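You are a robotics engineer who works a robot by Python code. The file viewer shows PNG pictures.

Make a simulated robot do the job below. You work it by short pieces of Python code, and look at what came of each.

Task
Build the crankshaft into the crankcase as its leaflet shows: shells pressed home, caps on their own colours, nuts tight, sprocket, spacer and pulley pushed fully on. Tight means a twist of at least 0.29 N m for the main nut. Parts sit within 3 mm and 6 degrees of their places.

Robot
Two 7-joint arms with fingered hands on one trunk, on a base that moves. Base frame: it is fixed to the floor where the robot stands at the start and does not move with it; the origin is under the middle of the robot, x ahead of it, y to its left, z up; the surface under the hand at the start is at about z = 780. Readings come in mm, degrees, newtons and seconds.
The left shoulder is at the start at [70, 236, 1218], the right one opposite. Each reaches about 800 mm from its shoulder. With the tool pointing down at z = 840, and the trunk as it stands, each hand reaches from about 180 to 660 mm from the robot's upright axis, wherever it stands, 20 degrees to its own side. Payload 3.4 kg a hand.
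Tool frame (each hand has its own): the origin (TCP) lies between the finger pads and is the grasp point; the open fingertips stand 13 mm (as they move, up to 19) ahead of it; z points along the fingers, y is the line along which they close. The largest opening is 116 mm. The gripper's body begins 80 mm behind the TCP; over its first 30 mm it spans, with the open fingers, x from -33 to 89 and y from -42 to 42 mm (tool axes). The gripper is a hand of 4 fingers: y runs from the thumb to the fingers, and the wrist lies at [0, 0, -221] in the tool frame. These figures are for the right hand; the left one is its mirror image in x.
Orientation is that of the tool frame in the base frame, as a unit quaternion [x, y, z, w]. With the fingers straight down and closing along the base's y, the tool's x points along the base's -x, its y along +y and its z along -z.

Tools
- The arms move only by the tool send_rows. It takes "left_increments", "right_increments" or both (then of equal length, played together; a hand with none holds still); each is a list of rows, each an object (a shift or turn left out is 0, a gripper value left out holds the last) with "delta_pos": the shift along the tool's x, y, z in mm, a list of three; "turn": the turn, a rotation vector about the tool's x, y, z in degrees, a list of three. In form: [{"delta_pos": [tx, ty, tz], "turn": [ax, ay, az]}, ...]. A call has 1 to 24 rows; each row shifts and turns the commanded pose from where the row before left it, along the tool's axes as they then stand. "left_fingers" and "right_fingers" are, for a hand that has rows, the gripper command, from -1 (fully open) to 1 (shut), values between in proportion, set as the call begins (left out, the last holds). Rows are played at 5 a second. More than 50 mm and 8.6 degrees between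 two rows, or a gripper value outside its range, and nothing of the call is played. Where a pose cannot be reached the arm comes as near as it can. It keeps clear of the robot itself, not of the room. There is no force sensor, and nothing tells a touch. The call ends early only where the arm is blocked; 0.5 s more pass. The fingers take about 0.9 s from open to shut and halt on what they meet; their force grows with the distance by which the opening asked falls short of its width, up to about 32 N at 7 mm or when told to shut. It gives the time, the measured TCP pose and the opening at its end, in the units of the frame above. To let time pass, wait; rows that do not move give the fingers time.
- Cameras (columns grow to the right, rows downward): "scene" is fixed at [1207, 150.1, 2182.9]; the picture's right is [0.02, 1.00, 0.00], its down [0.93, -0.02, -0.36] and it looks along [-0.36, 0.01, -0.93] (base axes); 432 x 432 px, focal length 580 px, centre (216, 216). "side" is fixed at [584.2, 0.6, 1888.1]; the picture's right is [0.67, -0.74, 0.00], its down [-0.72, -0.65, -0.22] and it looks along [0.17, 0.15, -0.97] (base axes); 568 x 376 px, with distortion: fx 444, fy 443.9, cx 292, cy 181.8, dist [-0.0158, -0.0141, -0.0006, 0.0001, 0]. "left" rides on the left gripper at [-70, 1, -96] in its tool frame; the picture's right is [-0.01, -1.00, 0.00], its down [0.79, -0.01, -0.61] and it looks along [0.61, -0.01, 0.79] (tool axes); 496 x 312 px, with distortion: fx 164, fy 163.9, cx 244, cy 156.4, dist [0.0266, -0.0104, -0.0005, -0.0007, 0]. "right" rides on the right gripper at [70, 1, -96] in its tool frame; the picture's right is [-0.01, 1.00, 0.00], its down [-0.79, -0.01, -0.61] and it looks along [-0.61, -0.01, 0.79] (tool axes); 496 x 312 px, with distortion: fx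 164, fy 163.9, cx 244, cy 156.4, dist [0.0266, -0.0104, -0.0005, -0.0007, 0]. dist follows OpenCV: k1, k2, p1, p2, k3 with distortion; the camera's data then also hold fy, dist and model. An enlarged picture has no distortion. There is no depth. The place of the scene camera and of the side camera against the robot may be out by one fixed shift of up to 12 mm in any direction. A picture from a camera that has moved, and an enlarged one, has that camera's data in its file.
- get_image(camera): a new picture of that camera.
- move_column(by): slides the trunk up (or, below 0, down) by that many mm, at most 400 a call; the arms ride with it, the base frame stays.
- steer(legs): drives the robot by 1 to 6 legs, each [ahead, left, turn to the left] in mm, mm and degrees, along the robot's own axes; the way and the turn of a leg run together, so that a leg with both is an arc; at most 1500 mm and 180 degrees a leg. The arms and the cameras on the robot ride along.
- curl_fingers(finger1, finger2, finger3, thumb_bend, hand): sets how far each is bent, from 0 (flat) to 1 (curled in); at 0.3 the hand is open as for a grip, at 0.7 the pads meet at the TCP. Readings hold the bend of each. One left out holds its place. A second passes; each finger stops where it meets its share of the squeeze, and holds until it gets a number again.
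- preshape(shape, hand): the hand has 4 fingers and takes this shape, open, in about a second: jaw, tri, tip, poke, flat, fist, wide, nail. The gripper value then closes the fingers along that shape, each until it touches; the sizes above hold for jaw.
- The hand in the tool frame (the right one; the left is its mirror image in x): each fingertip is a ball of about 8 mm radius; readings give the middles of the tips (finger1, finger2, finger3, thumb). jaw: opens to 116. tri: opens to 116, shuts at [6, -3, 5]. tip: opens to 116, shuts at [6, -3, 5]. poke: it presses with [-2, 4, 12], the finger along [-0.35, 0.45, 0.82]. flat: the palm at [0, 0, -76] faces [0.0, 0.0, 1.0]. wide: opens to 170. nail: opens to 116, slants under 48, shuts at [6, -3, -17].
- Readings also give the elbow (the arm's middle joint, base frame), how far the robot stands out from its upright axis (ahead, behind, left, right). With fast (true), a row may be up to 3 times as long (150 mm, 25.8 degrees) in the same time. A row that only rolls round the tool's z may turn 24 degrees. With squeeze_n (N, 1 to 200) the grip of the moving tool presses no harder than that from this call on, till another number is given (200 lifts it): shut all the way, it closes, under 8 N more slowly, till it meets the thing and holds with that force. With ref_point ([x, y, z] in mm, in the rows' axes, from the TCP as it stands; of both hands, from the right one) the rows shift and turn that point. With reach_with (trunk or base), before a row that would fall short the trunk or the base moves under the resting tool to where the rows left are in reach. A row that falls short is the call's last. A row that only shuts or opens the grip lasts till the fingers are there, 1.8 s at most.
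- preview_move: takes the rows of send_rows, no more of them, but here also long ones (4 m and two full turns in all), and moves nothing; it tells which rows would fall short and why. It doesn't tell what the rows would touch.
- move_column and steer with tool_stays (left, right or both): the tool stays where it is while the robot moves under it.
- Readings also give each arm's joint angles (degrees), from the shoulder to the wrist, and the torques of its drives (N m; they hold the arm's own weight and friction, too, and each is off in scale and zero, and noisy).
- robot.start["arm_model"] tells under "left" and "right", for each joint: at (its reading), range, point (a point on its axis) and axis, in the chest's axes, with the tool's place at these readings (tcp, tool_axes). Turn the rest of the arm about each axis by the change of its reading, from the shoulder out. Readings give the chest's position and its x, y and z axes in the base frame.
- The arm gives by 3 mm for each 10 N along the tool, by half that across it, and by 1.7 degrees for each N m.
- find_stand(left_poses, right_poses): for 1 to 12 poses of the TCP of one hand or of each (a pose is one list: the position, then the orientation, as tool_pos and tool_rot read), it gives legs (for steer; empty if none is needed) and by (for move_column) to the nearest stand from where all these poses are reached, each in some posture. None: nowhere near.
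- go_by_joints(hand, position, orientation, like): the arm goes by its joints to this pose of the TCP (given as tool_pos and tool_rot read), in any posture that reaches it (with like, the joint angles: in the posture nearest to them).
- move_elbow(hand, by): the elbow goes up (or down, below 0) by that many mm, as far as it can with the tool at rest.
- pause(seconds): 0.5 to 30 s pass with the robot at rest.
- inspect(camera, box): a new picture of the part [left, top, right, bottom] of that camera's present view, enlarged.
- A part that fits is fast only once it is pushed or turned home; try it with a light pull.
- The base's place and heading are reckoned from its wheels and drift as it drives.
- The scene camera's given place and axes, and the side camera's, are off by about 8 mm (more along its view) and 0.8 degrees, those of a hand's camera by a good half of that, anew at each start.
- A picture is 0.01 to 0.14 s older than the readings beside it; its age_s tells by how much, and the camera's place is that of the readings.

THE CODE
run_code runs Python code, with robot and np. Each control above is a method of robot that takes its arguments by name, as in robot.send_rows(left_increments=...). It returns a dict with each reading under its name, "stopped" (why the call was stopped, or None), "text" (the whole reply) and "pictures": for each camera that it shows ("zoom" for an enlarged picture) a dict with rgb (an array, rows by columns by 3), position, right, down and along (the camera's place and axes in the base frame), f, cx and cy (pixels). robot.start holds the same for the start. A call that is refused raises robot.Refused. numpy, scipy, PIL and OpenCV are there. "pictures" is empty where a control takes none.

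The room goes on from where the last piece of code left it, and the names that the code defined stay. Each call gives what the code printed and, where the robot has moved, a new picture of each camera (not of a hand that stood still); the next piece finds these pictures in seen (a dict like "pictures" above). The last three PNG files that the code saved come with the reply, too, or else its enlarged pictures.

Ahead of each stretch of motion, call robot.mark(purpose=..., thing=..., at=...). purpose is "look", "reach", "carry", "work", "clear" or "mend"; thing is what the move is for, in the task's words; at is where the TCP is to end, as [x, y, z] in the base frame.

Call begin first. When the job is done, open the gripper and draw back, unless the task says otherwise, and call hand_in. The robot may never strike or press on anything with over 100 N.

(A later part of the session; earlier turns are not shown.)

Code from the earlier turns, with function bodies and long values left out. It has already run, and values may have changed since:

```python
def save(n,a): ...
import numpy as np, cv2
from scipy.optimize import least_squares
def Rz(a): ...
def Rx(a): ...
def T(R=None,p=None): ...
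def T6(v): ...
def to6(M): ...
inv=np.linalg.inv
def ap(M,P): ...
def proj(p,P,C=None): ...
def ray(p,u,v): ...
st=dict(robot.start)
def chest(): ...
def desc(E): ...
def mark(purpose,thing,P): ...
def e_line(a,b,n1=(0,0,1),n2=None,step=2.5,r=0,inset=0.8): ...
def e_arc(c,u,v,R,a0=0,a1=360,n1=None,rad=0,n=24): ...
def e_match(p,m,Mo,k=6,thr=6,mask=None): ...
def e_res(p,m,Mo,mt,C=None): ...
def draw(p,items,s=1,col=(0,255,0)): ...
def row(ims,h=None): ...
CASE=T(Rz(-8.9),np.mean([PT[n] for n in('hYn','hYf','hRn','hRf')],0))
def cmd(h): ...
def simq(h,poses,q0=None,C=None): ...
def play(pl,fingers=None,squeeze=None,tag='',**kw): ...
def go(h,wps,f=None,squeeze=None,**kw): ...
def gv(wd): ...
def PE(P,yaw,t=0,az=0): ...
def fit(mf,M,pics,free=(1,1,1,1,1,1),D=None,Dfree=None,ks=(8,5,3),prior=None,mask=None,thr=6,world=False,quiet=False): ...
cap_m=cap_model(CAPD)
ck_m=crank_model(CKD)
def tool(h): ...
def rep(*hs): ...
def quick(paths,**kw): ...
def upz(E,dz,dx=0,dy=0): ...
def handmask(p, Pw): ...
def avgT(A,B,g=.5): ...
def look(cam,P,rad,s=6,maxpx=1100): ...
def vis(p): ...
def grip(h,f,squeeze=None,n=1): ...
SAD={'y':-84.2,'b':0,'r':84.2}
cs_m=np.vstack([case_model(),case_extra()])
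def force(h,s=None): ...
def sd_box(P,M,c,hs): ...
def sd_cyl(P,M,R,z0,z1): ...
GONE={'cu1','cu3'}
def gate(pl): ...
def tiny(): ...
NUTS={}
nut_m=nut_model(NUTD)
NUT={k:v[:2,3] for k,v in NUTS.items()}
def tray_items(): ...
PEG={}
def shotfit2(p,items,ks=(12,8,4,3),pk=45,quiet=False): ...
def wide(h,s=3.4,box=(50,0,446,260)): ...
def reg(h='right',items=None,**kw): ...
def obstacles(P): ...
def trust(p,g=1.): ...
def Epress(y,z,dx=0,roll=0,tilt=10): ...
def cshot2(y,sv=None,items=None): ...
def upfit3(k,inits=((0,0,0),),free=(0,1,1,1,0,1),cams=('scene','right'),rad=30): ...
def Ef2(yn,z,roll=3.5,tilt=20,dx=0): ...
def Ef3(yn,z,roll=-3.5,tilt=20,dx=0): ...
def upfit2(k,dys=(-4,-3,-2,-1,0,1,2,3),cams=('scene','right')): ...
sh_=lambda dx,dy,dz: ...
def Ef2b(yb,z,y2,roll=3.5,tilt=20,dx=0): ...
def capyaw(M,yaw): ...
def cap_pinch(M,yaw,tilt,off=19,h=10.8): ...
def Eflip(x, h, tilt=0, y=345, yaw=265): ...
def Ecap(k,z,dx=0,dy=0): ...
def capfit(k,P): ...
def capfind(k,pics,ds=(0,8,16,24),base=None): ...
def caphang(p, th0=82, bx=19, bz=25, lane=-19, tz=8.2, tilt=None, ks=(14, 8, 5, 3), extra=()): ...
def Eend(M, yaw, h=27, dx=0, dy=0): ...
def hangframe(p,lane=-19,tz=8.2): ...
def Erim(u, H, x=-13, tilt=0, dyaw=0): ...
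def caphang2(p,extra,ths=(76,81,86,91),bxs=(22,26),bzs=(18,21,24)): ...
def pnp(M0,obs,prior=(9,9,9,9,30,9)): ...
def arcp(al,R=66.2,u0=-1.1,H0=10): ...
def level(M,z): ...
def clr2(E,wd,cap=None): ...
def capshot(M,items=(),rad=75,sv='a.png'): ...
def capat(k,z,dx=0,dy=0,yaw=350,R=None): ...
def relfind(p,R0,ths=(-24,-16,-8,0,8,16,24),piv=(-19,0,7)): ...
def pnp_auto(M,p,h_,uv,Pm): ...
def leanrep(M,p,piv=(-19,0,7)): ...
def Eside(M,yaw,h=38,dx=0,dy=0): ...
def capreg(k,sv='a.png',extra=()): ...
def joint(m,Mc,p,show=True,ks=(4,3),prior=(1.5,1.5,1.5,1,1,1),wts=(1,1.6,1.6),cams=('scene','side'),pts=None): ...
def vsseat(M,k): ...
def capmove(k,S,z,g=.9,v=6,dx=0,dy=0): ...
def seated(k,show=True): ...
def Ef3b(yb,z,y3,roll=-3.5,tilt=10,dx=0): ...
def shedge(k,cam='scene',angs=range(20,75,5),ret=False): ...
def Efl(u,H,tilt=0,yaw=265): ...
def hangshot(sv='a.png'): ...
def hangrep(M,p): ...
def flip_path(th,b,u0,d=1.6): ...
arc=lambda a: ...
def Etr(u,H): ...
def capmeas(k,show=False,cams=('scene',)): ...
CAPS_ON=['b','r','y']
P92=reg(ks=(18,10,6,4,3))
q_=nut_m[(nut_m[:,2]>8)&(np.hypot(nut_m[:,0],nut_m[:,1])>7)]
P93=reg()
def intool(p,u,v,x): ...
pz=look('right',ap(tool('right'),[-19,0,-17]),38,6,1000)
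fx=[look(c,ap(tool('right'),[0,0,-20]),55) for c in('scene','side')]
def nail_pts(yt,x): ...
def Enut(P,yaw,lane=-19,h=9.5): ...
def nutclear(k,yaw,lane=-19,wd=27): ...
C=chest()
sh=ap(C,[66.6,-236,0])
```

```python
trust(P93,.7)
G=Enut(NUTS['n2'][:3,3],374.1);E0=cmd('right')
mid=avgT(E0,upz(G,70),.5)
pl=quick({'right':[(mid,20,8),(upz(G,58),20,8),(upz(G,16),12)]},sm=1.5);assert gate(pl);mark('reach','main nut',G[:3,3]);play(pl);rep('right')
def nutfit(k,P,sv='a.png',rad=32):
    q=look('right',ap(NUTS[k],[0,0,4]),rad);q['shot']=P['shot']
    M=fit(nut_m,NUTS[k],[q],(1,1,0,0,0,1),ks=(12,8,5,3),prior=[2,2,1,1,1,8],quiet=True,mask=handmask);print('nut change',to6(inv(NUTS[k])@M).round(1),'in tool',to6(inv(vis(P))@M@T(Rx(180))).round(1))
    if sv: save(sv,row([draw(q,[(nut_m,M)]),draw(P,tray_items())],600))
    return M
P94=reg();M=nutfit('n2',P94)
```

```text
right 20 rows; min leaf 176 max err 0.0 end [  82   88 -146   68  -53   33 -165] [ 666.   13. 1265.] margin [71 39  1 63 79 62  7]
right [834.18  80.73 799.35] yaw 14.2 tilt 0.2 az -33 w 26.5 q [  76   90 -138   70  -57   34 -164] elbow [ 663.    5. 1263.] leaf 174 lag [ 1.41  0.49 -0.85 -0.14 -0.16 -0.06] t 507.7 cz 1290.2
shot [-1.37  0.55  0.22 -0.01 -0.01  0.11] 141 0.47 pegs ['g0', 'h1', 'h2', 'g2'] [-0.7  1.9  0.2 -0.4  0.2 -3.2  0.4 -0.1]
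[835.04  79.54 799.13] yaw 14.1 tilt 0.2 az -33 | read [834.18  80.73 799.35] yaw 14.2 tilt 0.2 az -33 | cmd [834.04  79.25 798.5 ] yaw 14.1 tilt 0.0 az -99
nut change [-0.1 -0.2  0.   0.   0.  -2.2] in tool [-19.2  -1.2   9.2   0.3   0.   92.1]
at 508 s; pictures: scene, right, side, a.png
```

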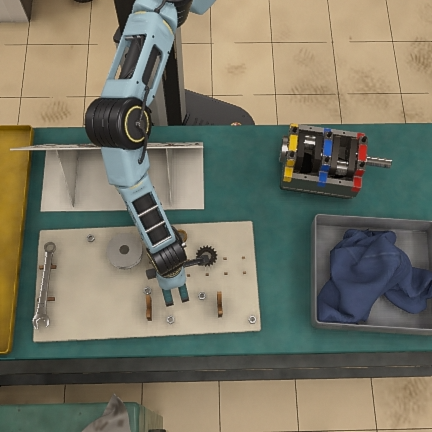

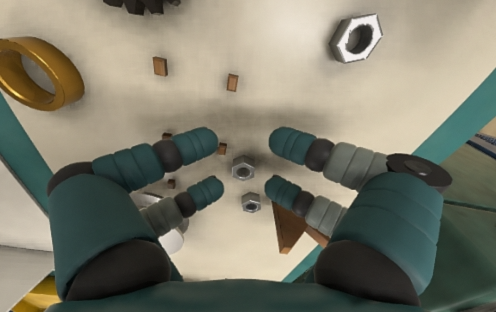

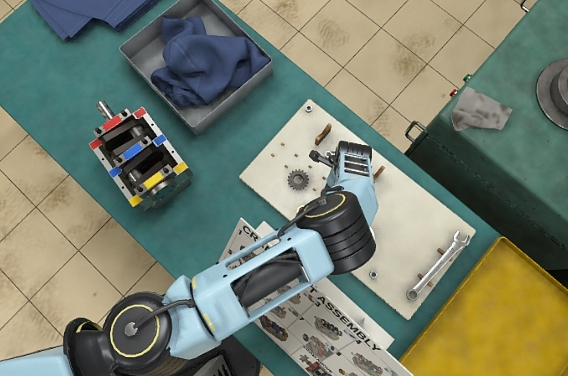

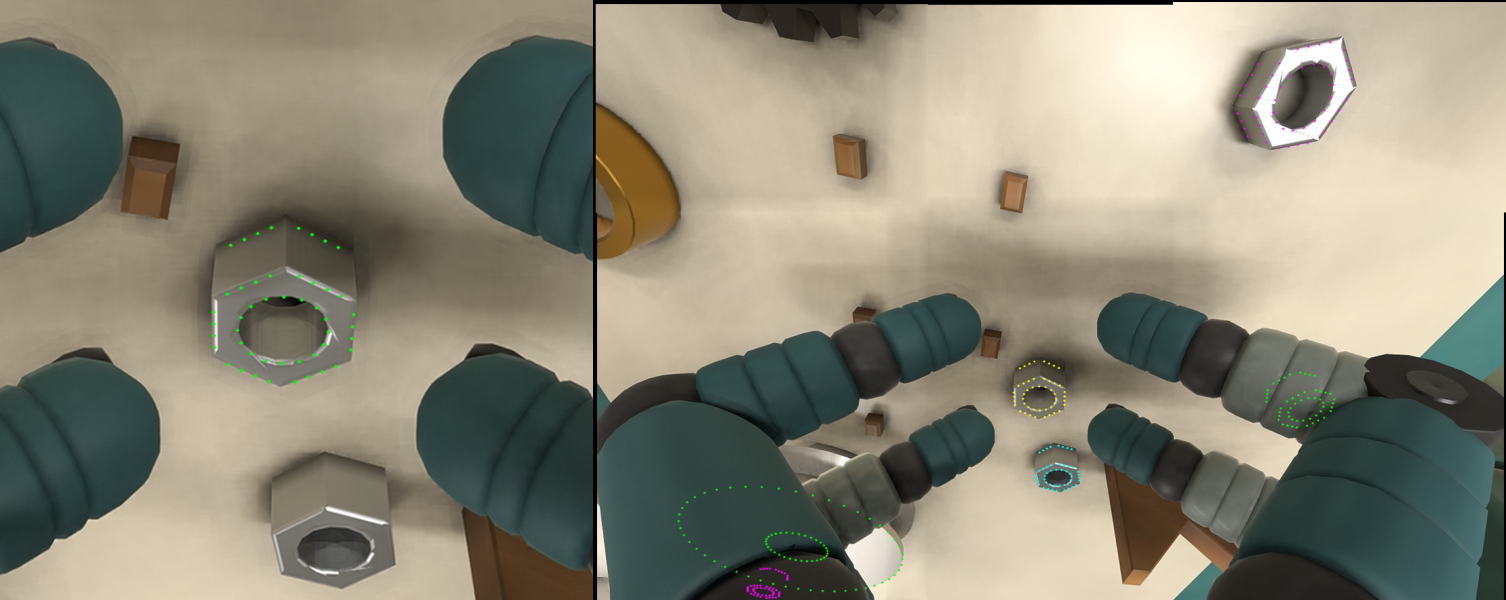

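```python
E=cmd('right');G=E@T(None,[-19,0,0])@T(Rz(2),[-.2,-.6,17.2])@T(None,[19,0,0])
go('right',[(E@T(None,[-.2,-.6,11]),7),(G,3)],sm=.6);print(force('right').round(1),st['right_fingertips'])
def nutrel(R0,sv='a.png',rad=26,free=(1,1,1,1,1,1),prior=(2,2,2,4,8,5),ks=(14,9,5,3)):
    q=look('right',ap(tool('right')@R0,[0,0,4]),rad);M=fit(nut_m,vis(q)@R0,[q],free,ks=ks,prior=list(prior),quiet=True,mask=handmask);R=inv(vis(q))@M
    print('nut in tool',R[:3,3].round(1),'axis',R[:3,2].round(2),'n',len(e_match(q,nut_m,M,1.5,6,handmask)[0]))
    if sv: save(sv,draw(q,[(nut_m,M)]))
    return q,R
R0=T(None,[-19,-.5,-7.6])@T(Rz(90))@T(Rx(180))
q,R=nutrel(R0,'a.png')
grip('right',1,squeeze=5,n=3);print(st['right_fingertips'],st['right_grip_width'],st['clock'])
q,R=nutrel(R,'b.png')
```

```text
[ 0.2 -1.5 -2.7 -0.3 -0.1  0. ] [[18.7, 20.9, -17.3], [-18.8, 20.6, -16.6], [-19.7, -21.8, -17.6], [18.1, -21.5, -16.9]]
nut in tool [-19.9  -0.2  -7.4] axis [ 0.01 -0.02 -1.  ] n 35
[[18.8, 5.8, -18.0], [-19.0, 14.3, -17.4], [-19.4, -14.3, -18.0], [18.3, -7.3, -18.5]] 4.3 511.1
nut in tool [-14.1  -0.4 -12.8] axis [-0.02 -0.01 -1.  ] n 27
at 511 s; pictures: scene, right, side, a.png, b.png
```

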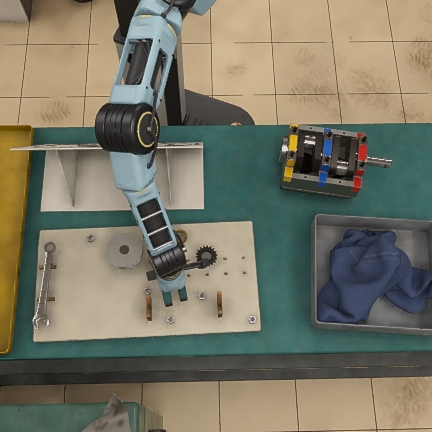

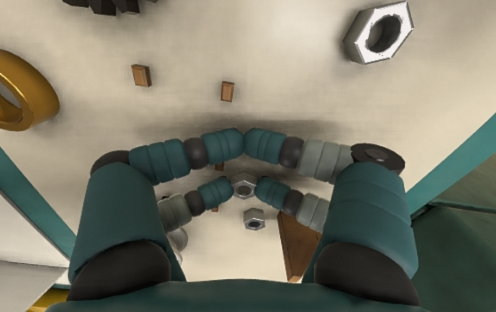

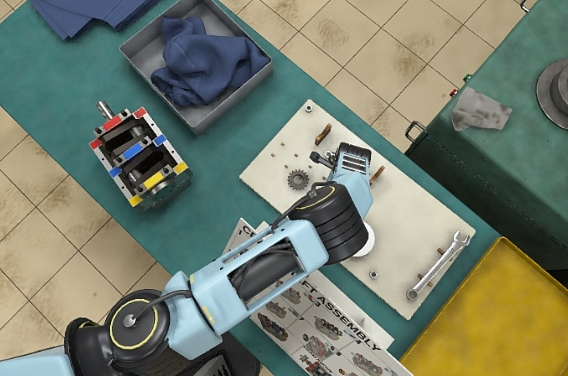

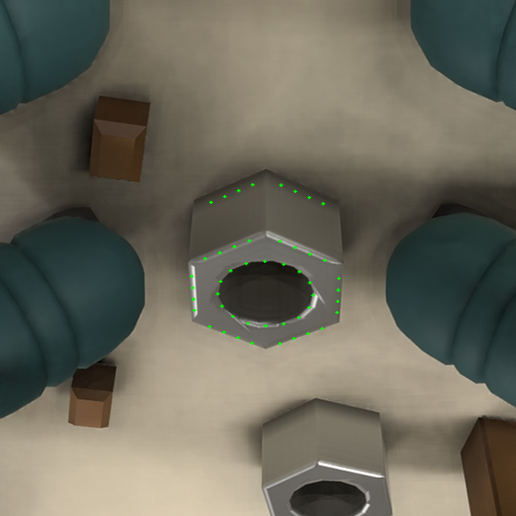

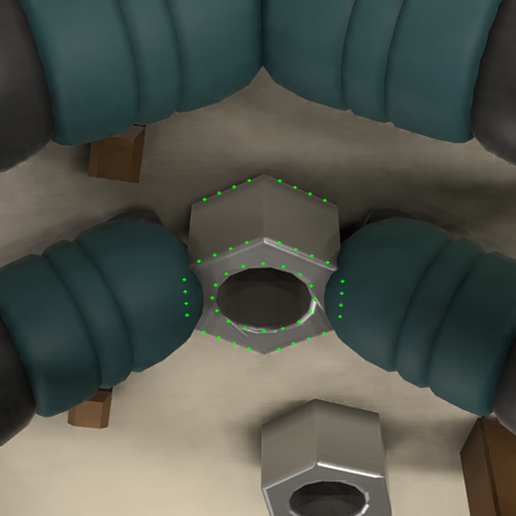

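```python
print(nut_m.shape,nut_m[:2].round(2))
qn=look('right',ap(tool('right'),[-19,0,-12]),20);save('a.png',cv2.resize(qn['rgb'],None,fx=2.5,fy=2.5,interpolation=cv2.INTER_CUBIC))
```

```text
(80, 13) [[ 8.31 -2.88  9.1  -0.    1.    0.    0.    0.    1.    1.    0.    0.    0.  ]
 [ 8.31 -0.96  9.1  -0.    1.    0.    0.    0.    1.    1.    0.    0.    0.  ]]
at 511 s; pictures: a.png
```

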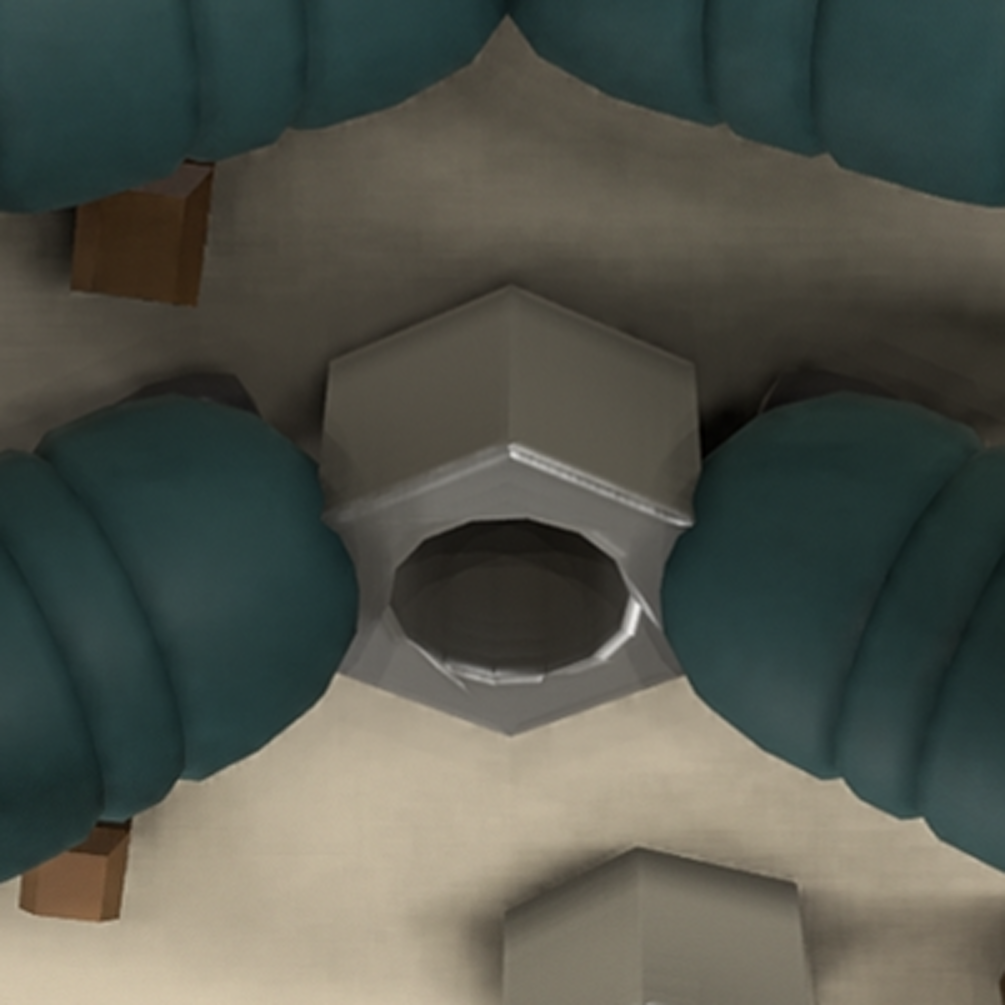

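```python
sc=qn['rgb'].shape[0]/1005
uv=np.array([(511,285),(329,363),(694,364),(512,447),(324,524),(698,525),(512,736)])*sc
def f(x,z0):
    a,h=x[2],x[3];R_=a/np.sqrt(3);P=np.array([[R_,0,0],[R_/2,-a/2,0],[R_/2,a/2,0],[R_,0,-h],[R_/2,-a/2,-h],[R_/2,a/2,-h],[-R_,0,-h]])+[x[0],x[1],z0]
    return (proj(qn,ap(vis(qn),P))-uv).ravel()
for z0 in(-7,-8,-9):
    s=least_squares(f,[-19,0,17,9],args=(z0,));print(z0,s.x.round(2),np.abs(s.fun).max().round(2))
P=reg();print(ap(inv(vis(P)),[838.7,60.8,790]));tiny()
```

```text
-7 [-19.84  -0.4   17.    10.29] 2.01
-8 [-18.82  -0.38  16.81  10.17] 2.01
-9 [-17.81  -0.36  16.61  10.05] 2.01
shot [ 0.3   0.22  1.41 -0.02  0.04  0.27] 107 0.39 pegs ['h2', 'g2'] [-2.1 -0.9 -1.   5.5]
[835.08  79.28 781.3 ] yaw 12.0 tilt 0.1 az -93 | read [834.93  78.94 782.71] yaw 12.2 tilt 0.1 az -98 | cmd [834.16  79.06 781.3 ] yaw 12.1 tilt 0.0 az -110
[-18.84  -0.3   -8.68]
at 511 s; pictures: z.png
```

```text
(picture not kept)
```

```python
def mknut(a=17.,h=10.2,rb=5.55):
    R_=a/np.sqrt(3);out=[]
    for i in range(6):
        t0,t1,tm=np.radians([60*i-30,60*i+30,60*i]);v0=R_*np.array([np.cos(t0),np.sin(t0),0]);v1=R_*np.array([np.cos(t1),np.sin(t1),0]);n=np.array([np.cos(tm),np.sin(tm),0]);n2=np.array([np.cos(tm+np.pi/3),np.sin(tm+np.pi/3),0]);up=np.array([0,0,h])
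        out+=[e_line(v0+up,v1+up,(0,0,1),n,step=1.5,inset=1),e_line(v0,v1,(0,0,-1),n,step=1.5,inset=1),e_line(v1,v1+up,n,n2,step=1.8,inset=1.2)]
    return np.vstack(out+[e_arc([0,0,h],[1,0,0],[0,1,0],rb,n=20)])
nut_m=mknut()
Ec=cmd('right');mark('carry','main nut',ap(CASE,[34,0,60]));GONE.add('n2')
go('right',[upz(Ec,32)],v=8,sm=.6);print(st['right_fingertips'],st['right_grip_width'])
R0=T(None,[-19.4,-.4,-7.4])@T(Rz(90))@T(Rx(180))
q,R=nutrel(R0,'a.png',prior=(.6,2,.6,4,8,5),rad=22)
```

```text
[[18.8, 5.8, -18.0], [-19.0, 14.3, -17.4], [-19.4, -14.3, -18.0], [18.3, -7.3, -18.5]] 4.3
nut in tool [-18.2  -0.4  -8.3] axis [-0.03 -0.01 -1.  ] n 54
at 513 s; pictures: scene, right, side, a.png
```

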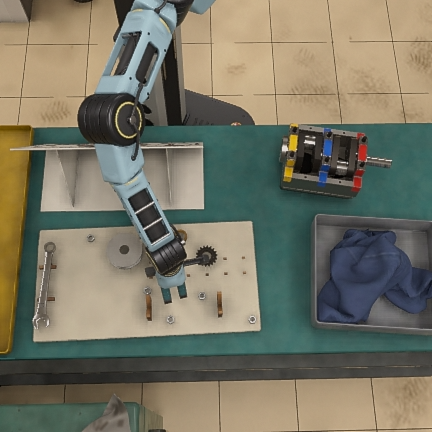

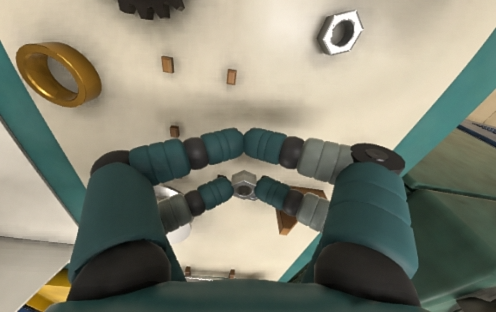

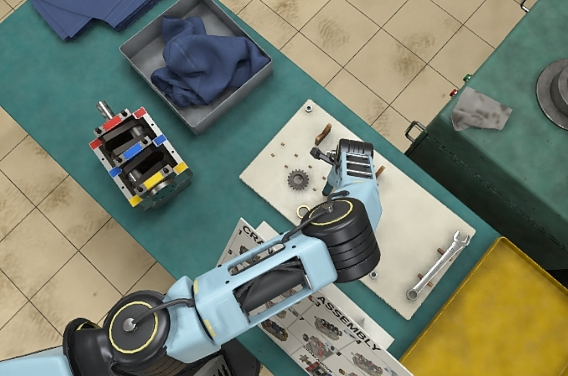

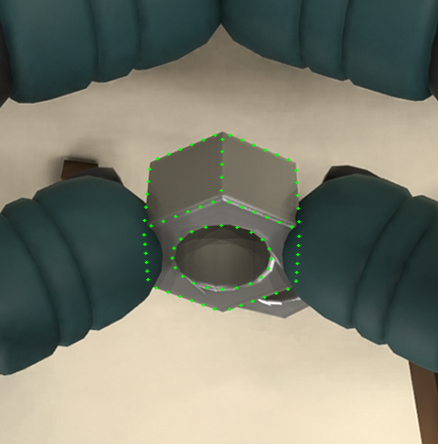

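```python
NREL=T(R0[:3,:3],[-19.2,-.4,-7.5])
STUD={'b+':(34,0),'b-':(-34,0),'r+':(34,84.2),'r-':(-34,84.2),'y+':(34,-84.2),'y-':(-34,-84.2)}
def Estud(s,z,yaw,R=None,dx=0,dy=0):
    R=NREL if R is None else R
    return PE(ap(CASE,[STUD[s][0]+dx,STUD[s][1]+dy,z]),yaw)@T(None,-R[:3,3])
Ec=cmd('right')
wp=[(upz(Ec,60,-5,10),20),(PE([770,260,960],385),38),(PE([650,410,985],420),35),(Estud('b+',75,440),20),(Estud('b+',58,442),10)]
pl=quick({'right':wp},w=7.5,sm=2);s=simq('right',pl['right']);print([int(x[0][6]) for x in s]);assert gate(pl);play(pl);rep('right');print(st['right_fingertips'])
def caseitems(): return [(cs_m,CASE),(ck_m,CASE@T(None,[0,-.7,-.6]))]+[(cap_m,CASE@T(None,[0,SAD[j],0])) for j in CAPS_ON]
P95=wide('right');shotfit2(P95,caseitems(),pk=0);print(desc(vis(P95)),desc(tool('right')))
save('a.png',draw(P95,caseitems()+[(nut_m,vis(P95)@NREL)]))
Pn=ap(vis(P95)@NREL,[0,0,0]);fx=[look(c,Pn,45) for c in('scene','side')];save('b.png',row([draw(q,[(nut_m,vis(P95)@NREL)],3) for q in fx],800))
```

```text
right 23 rows; min leaf 181 max err 0.0 end [  79   55  -98  100  -99   75 -146] [ 661.  183. 1254.] margin [88 42 19 40 65 37 14]
[-158, -155, -151, -148, -145, -140, -137, -134, -132, -132, -132, -133, -135, -136, -138, -139, -140, -141, -142, -144, -145, -146, -146]
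right [561.57 459.59 952.65] yaw 81.8 tilt 0.3 az 31 w 4.2 q [  73   56  -90  101 -103   78 -146] elbow [ 661.  178. 1244.] leaf 201 lag [-0.87  0.32 -2.07 -0.21 -0.26  0.24] t 518.5 cz 1293.9
[[18.8, 5.8, -18.0], [-19.0, 14.3, -17.4], [-19.4, -14.3, -18.0], [18.3, -7.3, -18.5]]
shot [-0.68  1.07  0.49 -0.17  0.01  0.03] 410 0.48 pegs [] []
[562.4  460.55 952.17] yaw 81.7 tilt 0.4 az 48 [561.57 459.59 952.65] yaw 81.8 tilt 0.3 az 31
at 519 s; pictures: scene, right, side, a.png, b.png
```

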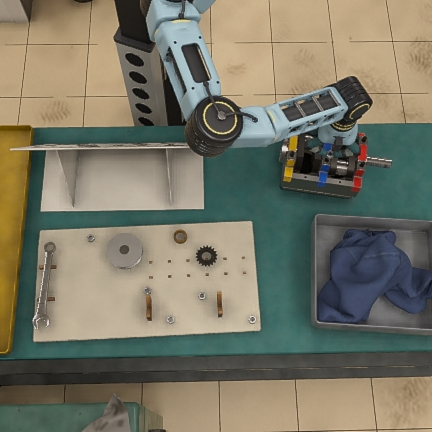

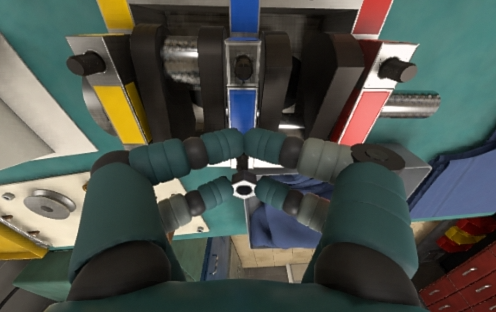

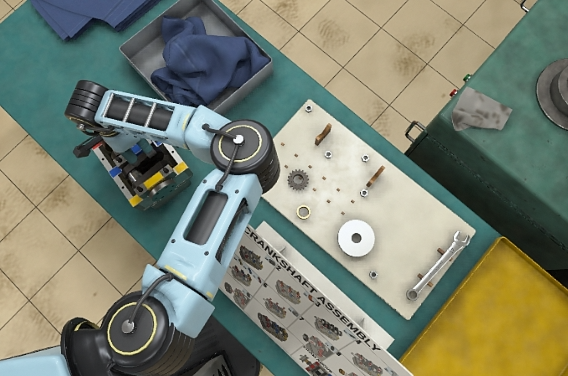

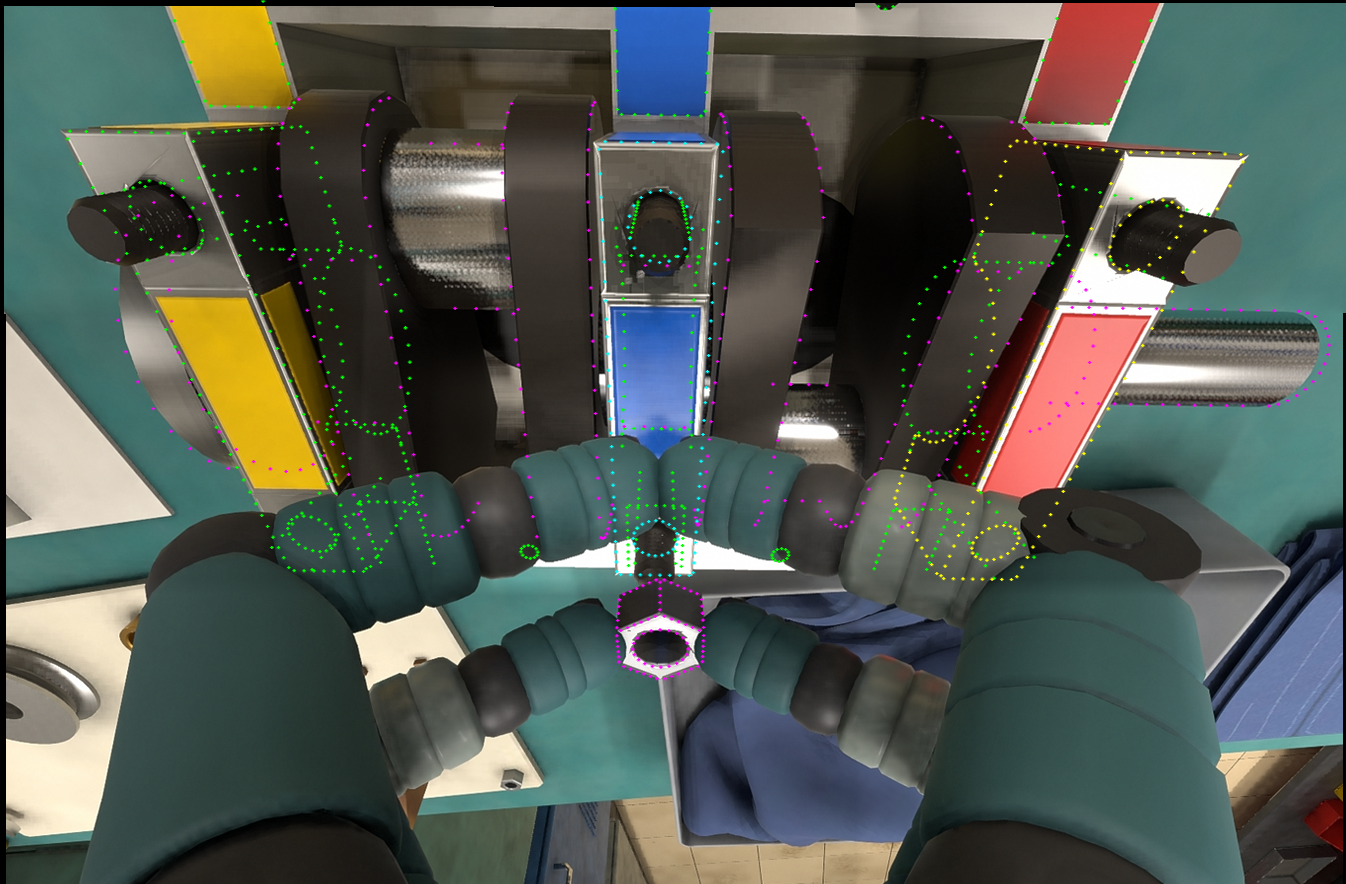

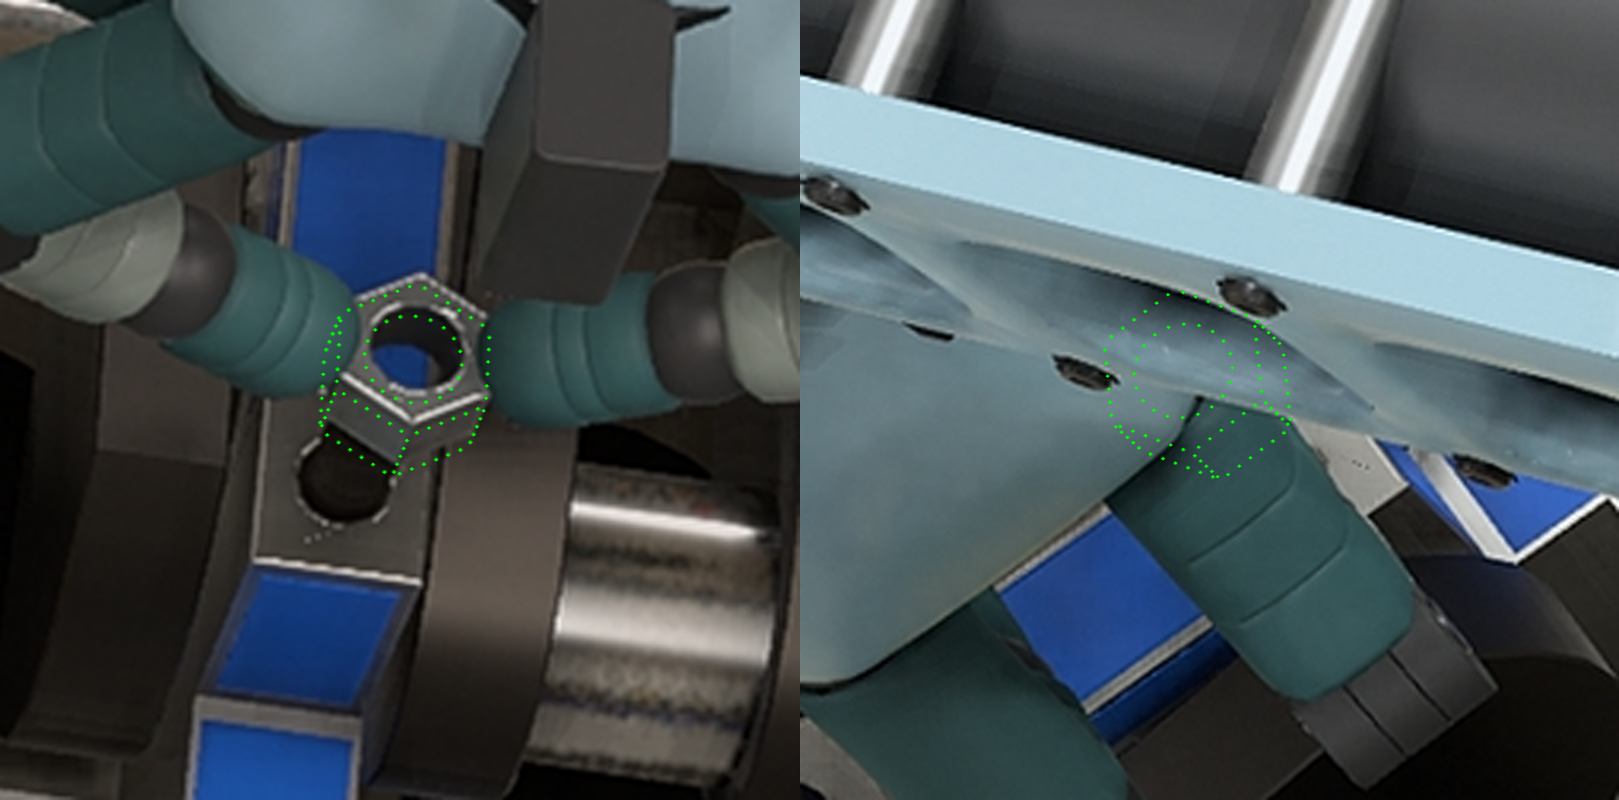

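```python
NUTS_ON={}
def creg():
    P=wide('right');shotfit2(P,caseitems(),pk=0,quiet=True);return P
def nutmeas(s,M0=None,P=None,show=True,ks=(10,6,4,3),prior=(1.5,1.5,1.5,3,4,6),cams=('scene',),free=None):
    P=P or creg();E=vis(P);M=E@NREL if M0 is None else M0
    q=look('right',ap(M,[0,0,3]),24);q['shot']=P['shot'];V=[(q,1.,1.)]+[(look(c,ap(M,[0,0,3]),24),2.2,.45) for c in cams]
    x=np.zeros(6)
    for k in ks:
        mt=[e_match(v,nut_m,M@T6(x),max(1.5,k*kk),5,handmask) for v,w_,kk in V]
        x=least_squares(lambda y:np.concatenate([e_res(v,nut_m,M@T6(y),t)*w_ for (v,w_,kk),t in zip(V,mt)]+[y/np.array(prior)]),x,loss='cauchy',f_scale=max(1.2,k/3)).x
    M=M@T6(x);S=inv(CASE@T(None,[*STUD[s],0]))@M;R=inv(E)@M
    print('nut vs stud',S[:3,3].round(2),'axis',np.degrees(S[:2,2]).round(1),'ang %.1f'%(np.degrees(np.arctan2(S[1,0],S[0,0]))),'| in tool',R[:3,3].round(1),np.degrees(R[:2,2]).round(1),[len(t[0]) for t in mt],'F',force('right').round(2),'q7',st['right_joint angles'][6])
    if show: save('a.png',row([draw(v,[(nut_m,M)],2 if v is q else 5) for v,w_,kk in V],700))
    return S,R,P
S,R,P=nutmeas('b+')
```

```text
nut vs stud [ 0.09  1.38 60.54] axis [ 1.8 -0.2] ang 92.4 | in tool [-17.8  -0.3  -8.4] [-2.1  0.1] [38, 43] F [ 0.67  1.24  1.07  0.25 -0.06 -0.03] q7 -146.4
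at 519 s; pictures: a.png
```

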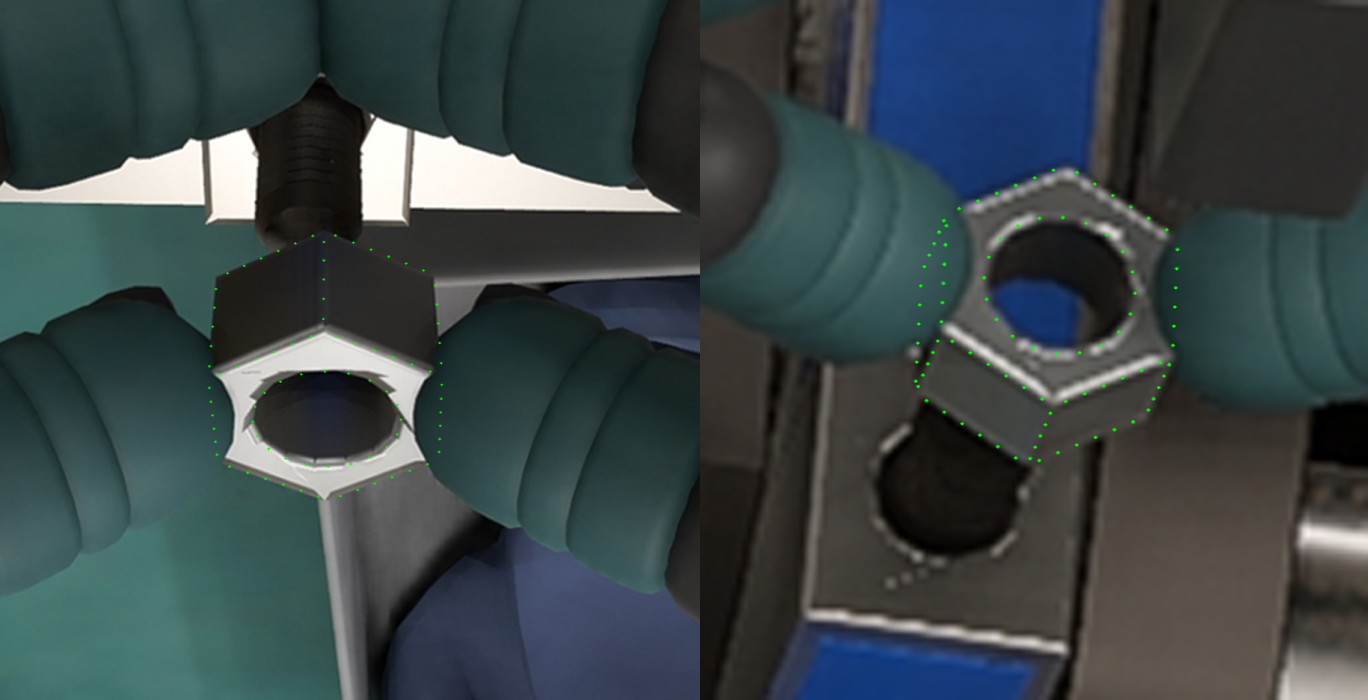

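```python
NREL=R.copy()
def nutmove(s,S,z,g=.85,dyaw=0,v=5,**kw):
    So=CASE@T(None,[*STUD[s],0]);tg=T(Rz(dyaw),[S[0,3]*(1-g),S[1,3]*(1-g),z])
    return go('right',[So@tg@T(None,-S[:3,3])@inv(So)@cmd('right')],v=v,sm=.7,**kw)
nutmove('b+',S,53,dyaw=14,w=7)
S,R,P=nutmeas('b+')
```

```text
nut vs stud [ 0.67  0.65 52.26] axis [1.2 0.4] ang 106.0 | in tool [-18.1  -0.4  -8.3] [-1.6  0.2] [54, 47] F [ 0.09 -1.33 -0.75 -0.23  0.06 -0.01] q7 -160.5
at 520 s; pictures: scene, right, side, a.png
```

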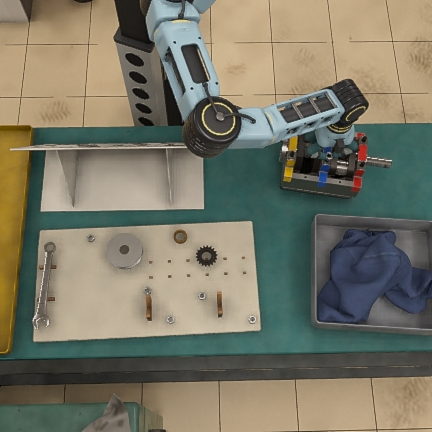

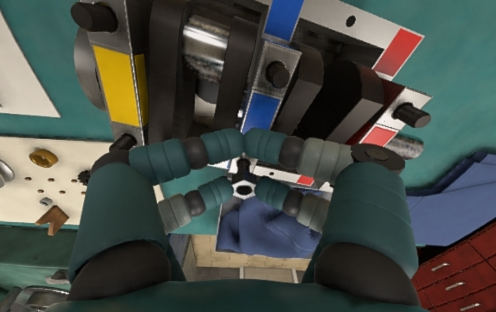

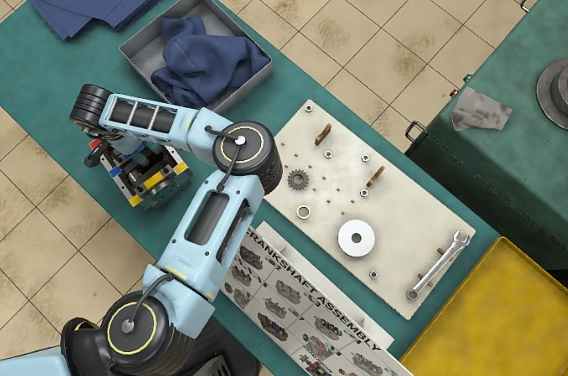

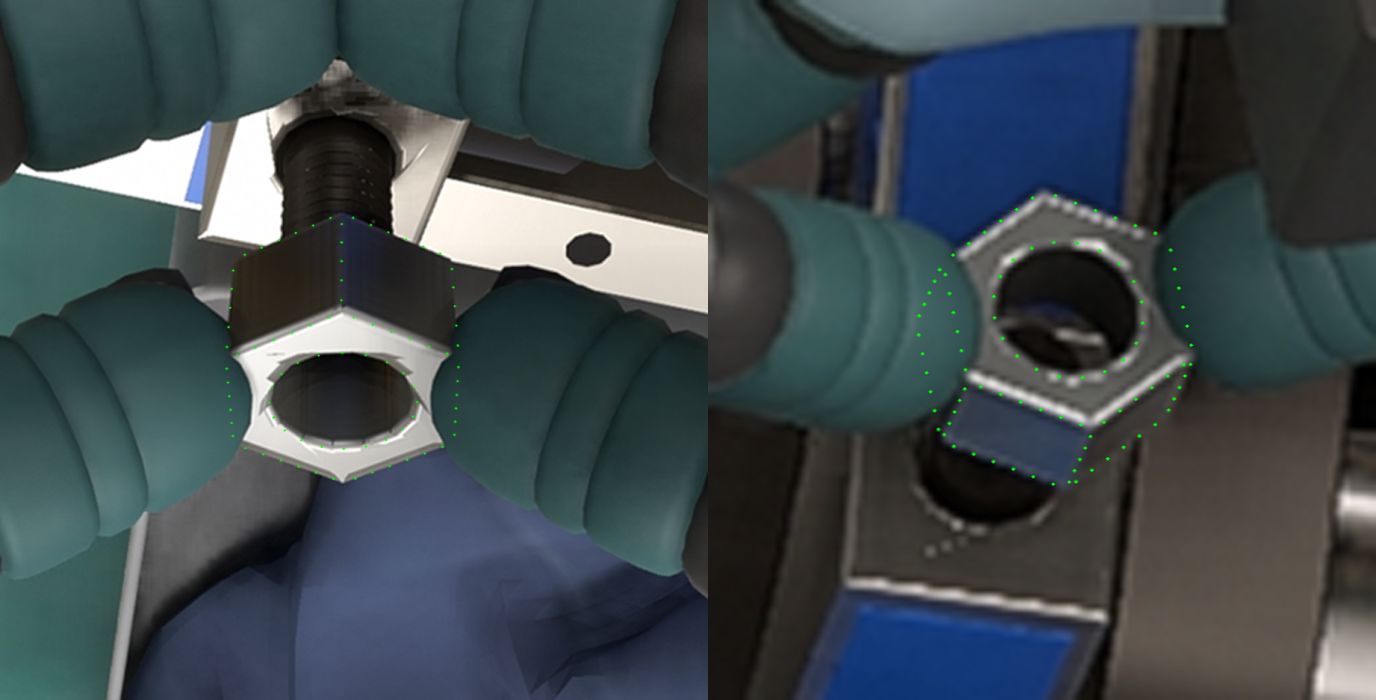

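```python
So=CASE@T(None,[*STUD['b+'],0]);E=cmd('right');sft=lambda dx,dy,dz:So@T(None,[dx,dy,dz])@inv(So)@E
go('right',[(sft(-.65,-.65,-.3),1),(sft(-.65,-.65,-4.3),2)],sm=.3)
S,R,P=nutmeas('b+')
```

```text
nut vs stud [ 0.23  0.56 48.23] axis [1.2 0.5] ang 105.9 | in tool [-18.   -0.4  -8.3] [-1.7  0.2] [57, 45] F [ 0.85  0.68 -0.41  0.17 -0.08  0.02] q7 -160.1
at 521 s; pictures: scene, right, side, a.png
```

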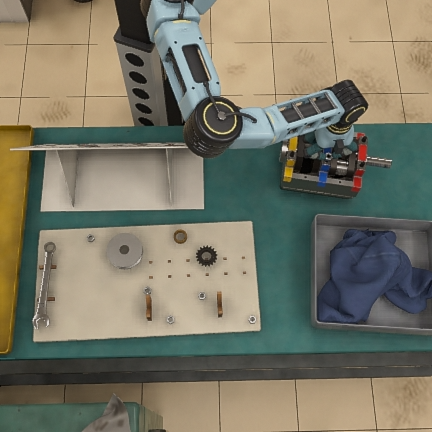

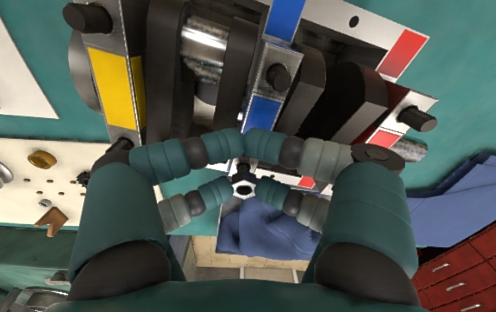

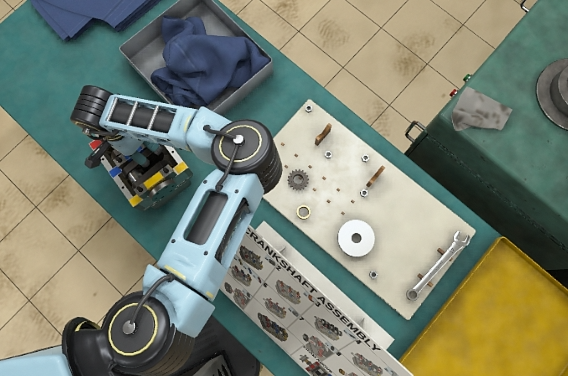

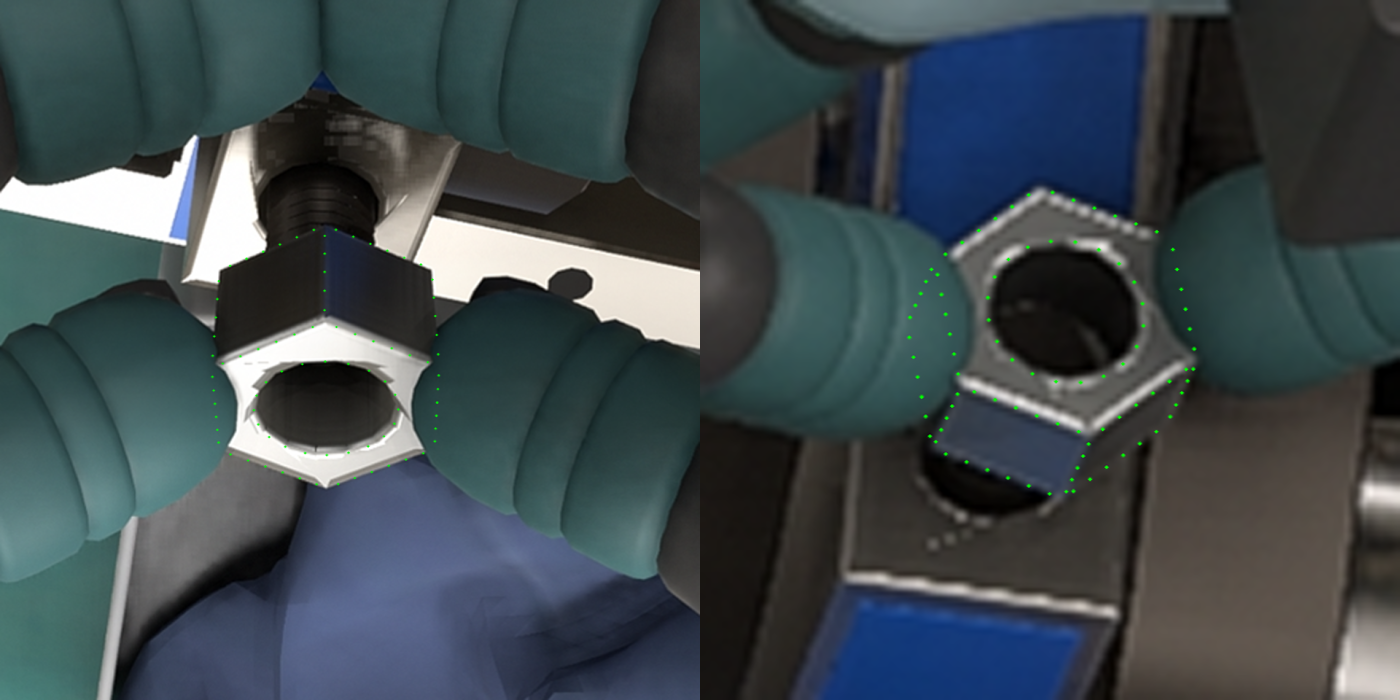

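```python
for z in(44.5,41,38):
    nutmove('b+',S,z,g=.6,v=2.5);S,R,P=nutmeas('b+')
    if S[2,3]>z+1.2: break
```

```text
nut vs stud [-0.63  0.05 44.35] axis [0.4 0.3] ang 105.8 | in tool [-18.2  -0.4  -8.3] [-0.8  0.3] [59, 43] F [ 0.39  0.56  0.05  0.11 -0.06 -0.05] q7 -159.9
nut vs stud [-0.   -0.05 40.21] axis [1.3 0.4] ang 106.7 | in tool [-17.7  -0.7  -8.1] [-1.6  0.2] [56, 45] F [ 0.    0.71  0.12 -0.13 -0.04 -0.02] q7 -160.2
nut vs stud [ 0.26  0.03 40.08] axis [-1.3  0.1] ang 107.0 | in tool [-18.2  -0.6  -9. ] [0.9 0.6] [55, 45] F [ 1.84  1.75  3.9   0.21 -0.19  0.06] q7 -160.1
at 524 s; pictures: scene, right, side, a.png
```

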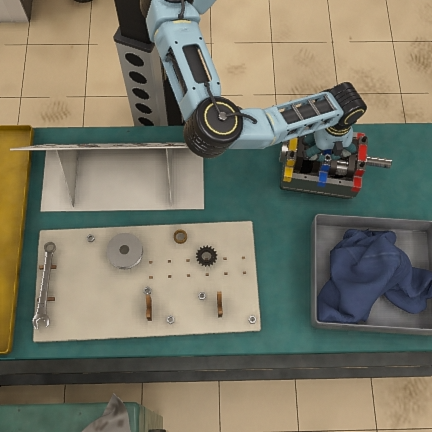

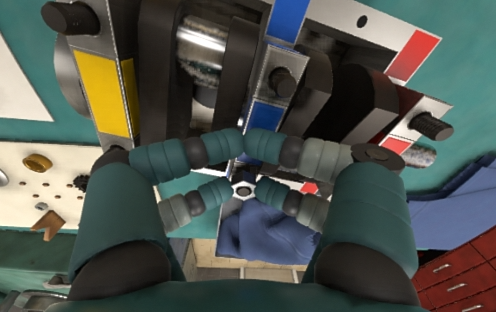

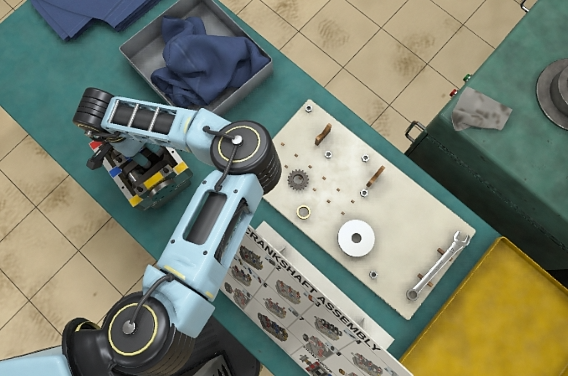

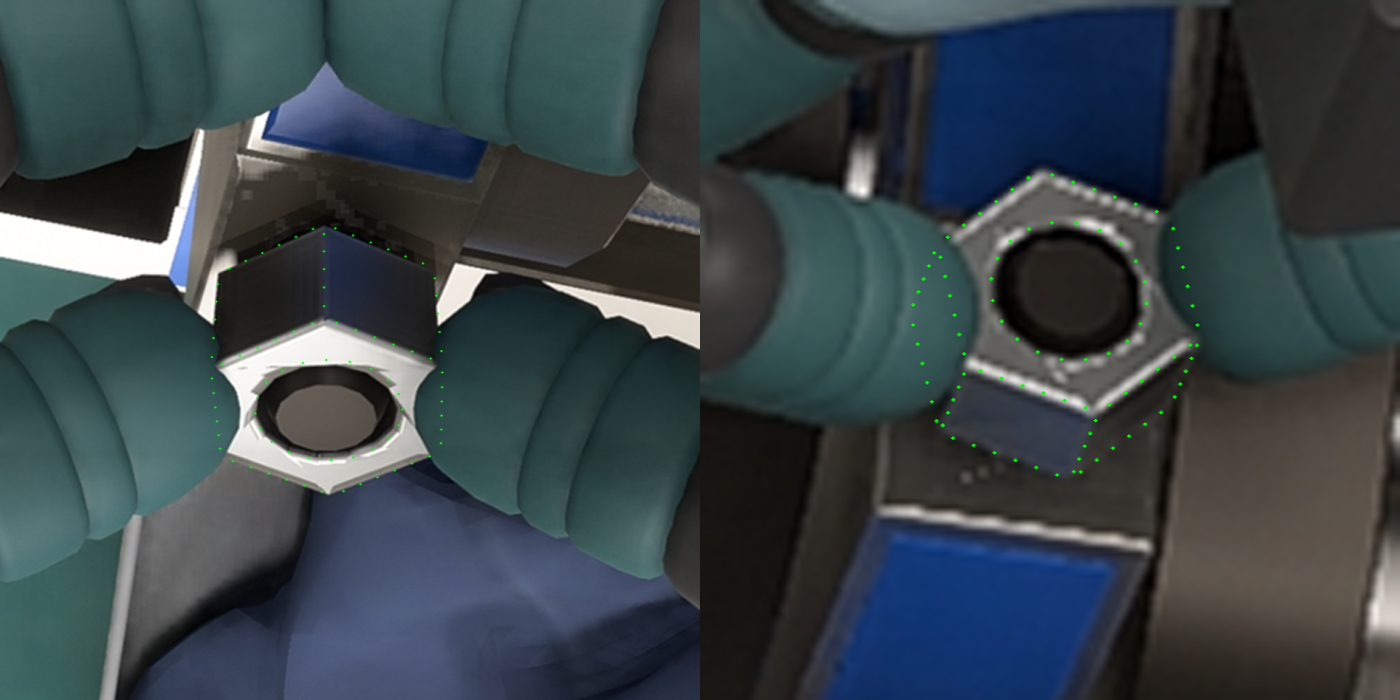

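```python
def studclear(s,zb,lane=-19,yts=(14,21.5)):
    out=[]
    for yaw in range(0,360,5):
        E=Enut(ap(CASE,[*STUD[s],0]),yaw,lane,zb);F=np.vstack([nail_pts(y,lane) for y in yts]+[nail_pts(y,-lane) for y in(7,14,yts[-1])]);P=ap(E,F[:,:3])
        d=min((sd_cyl(P,CASE@T(None,[*STUD[o],0]),4.8,0,51)-F[:,3]).min() for o in STUD if o!=s);d2=min((sd_cyl(P,CASE@T(None,[*STUD[o],0]),9.8,36,46.3)-F[:,3]).min() for o in STUD if o!=s);out.append((round(min(d,d2),1),yaw))
    return min(out)
print(studclear('b+',45.5))
def turnposes(s,dth,dz=0,step=8,E=None,c=(0,0),ramp=2):
    So=CASE@T(None,[STUD[s][0]+c[0],STUD[s][1]+c[1],0]);E=cmd('right') if E is None else E
    n=int(np.ceil(abs(dth)/step))+ramp;w=np.ones(n)
    for i in range(ramp): w[i]=w[-1-i]=min(w[i],(i+1)/(ramp+1))
    u=np.cumsum(w)/w.sum();return [So@T(Rz(-dth*x),[0,0,dz*x])@inv(So)@E for x in u]
def axis_in_cmd(P,s):
    # where the stud's axis lies, seen from the commanded pose (case axes)
    E=vis(P);pt=ap(inv(E)@CASE,[*STUD[s],45]);return ap(inv(CASE)@cmd('right'),pt)[:2]-STUD[s]
c=axis_in_cmd(P,'b+');print(c)
mark('work','main nut',cmd('right')[:3,3])
pl={'right':turnposes('b+',120,-.2,c=c)};assert gate(pl);play(pl,squeeze=8);print(st['right_fingertips'],st['right_joint torques'])
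P=creg();S,R,P=nutmeas('b+',M0=CASE@T(None,[34,0,39.3])@T(Rz(107-118)),P=P,prior=(.3,.3,2,.5,.5,10))
```

```text
(np.float64(2.6), 40)
[-1.31 -2.58]
[[18.8, 5.8, -18.0], [-19.0, 14.3, -17.4], [-19.3, -14.8, -18.3], [17.5, -5.7, -19.7]] [10.46, 0.4, 4.74, 1.89, 0.75, 0.21, 0.18]
nut vs stud [-0.32 -2.01 37.58] axis [0.1 0.3] ang -11.5 | in tool [-19.4   0.1  -7.3] [0.2 0.2] [62, 7] F [-3.38 -2.76  1.65 -0.23  0.14  0.1 ] q7 -46.7
at 528 s; pictures: scene, right, side, a.png
```

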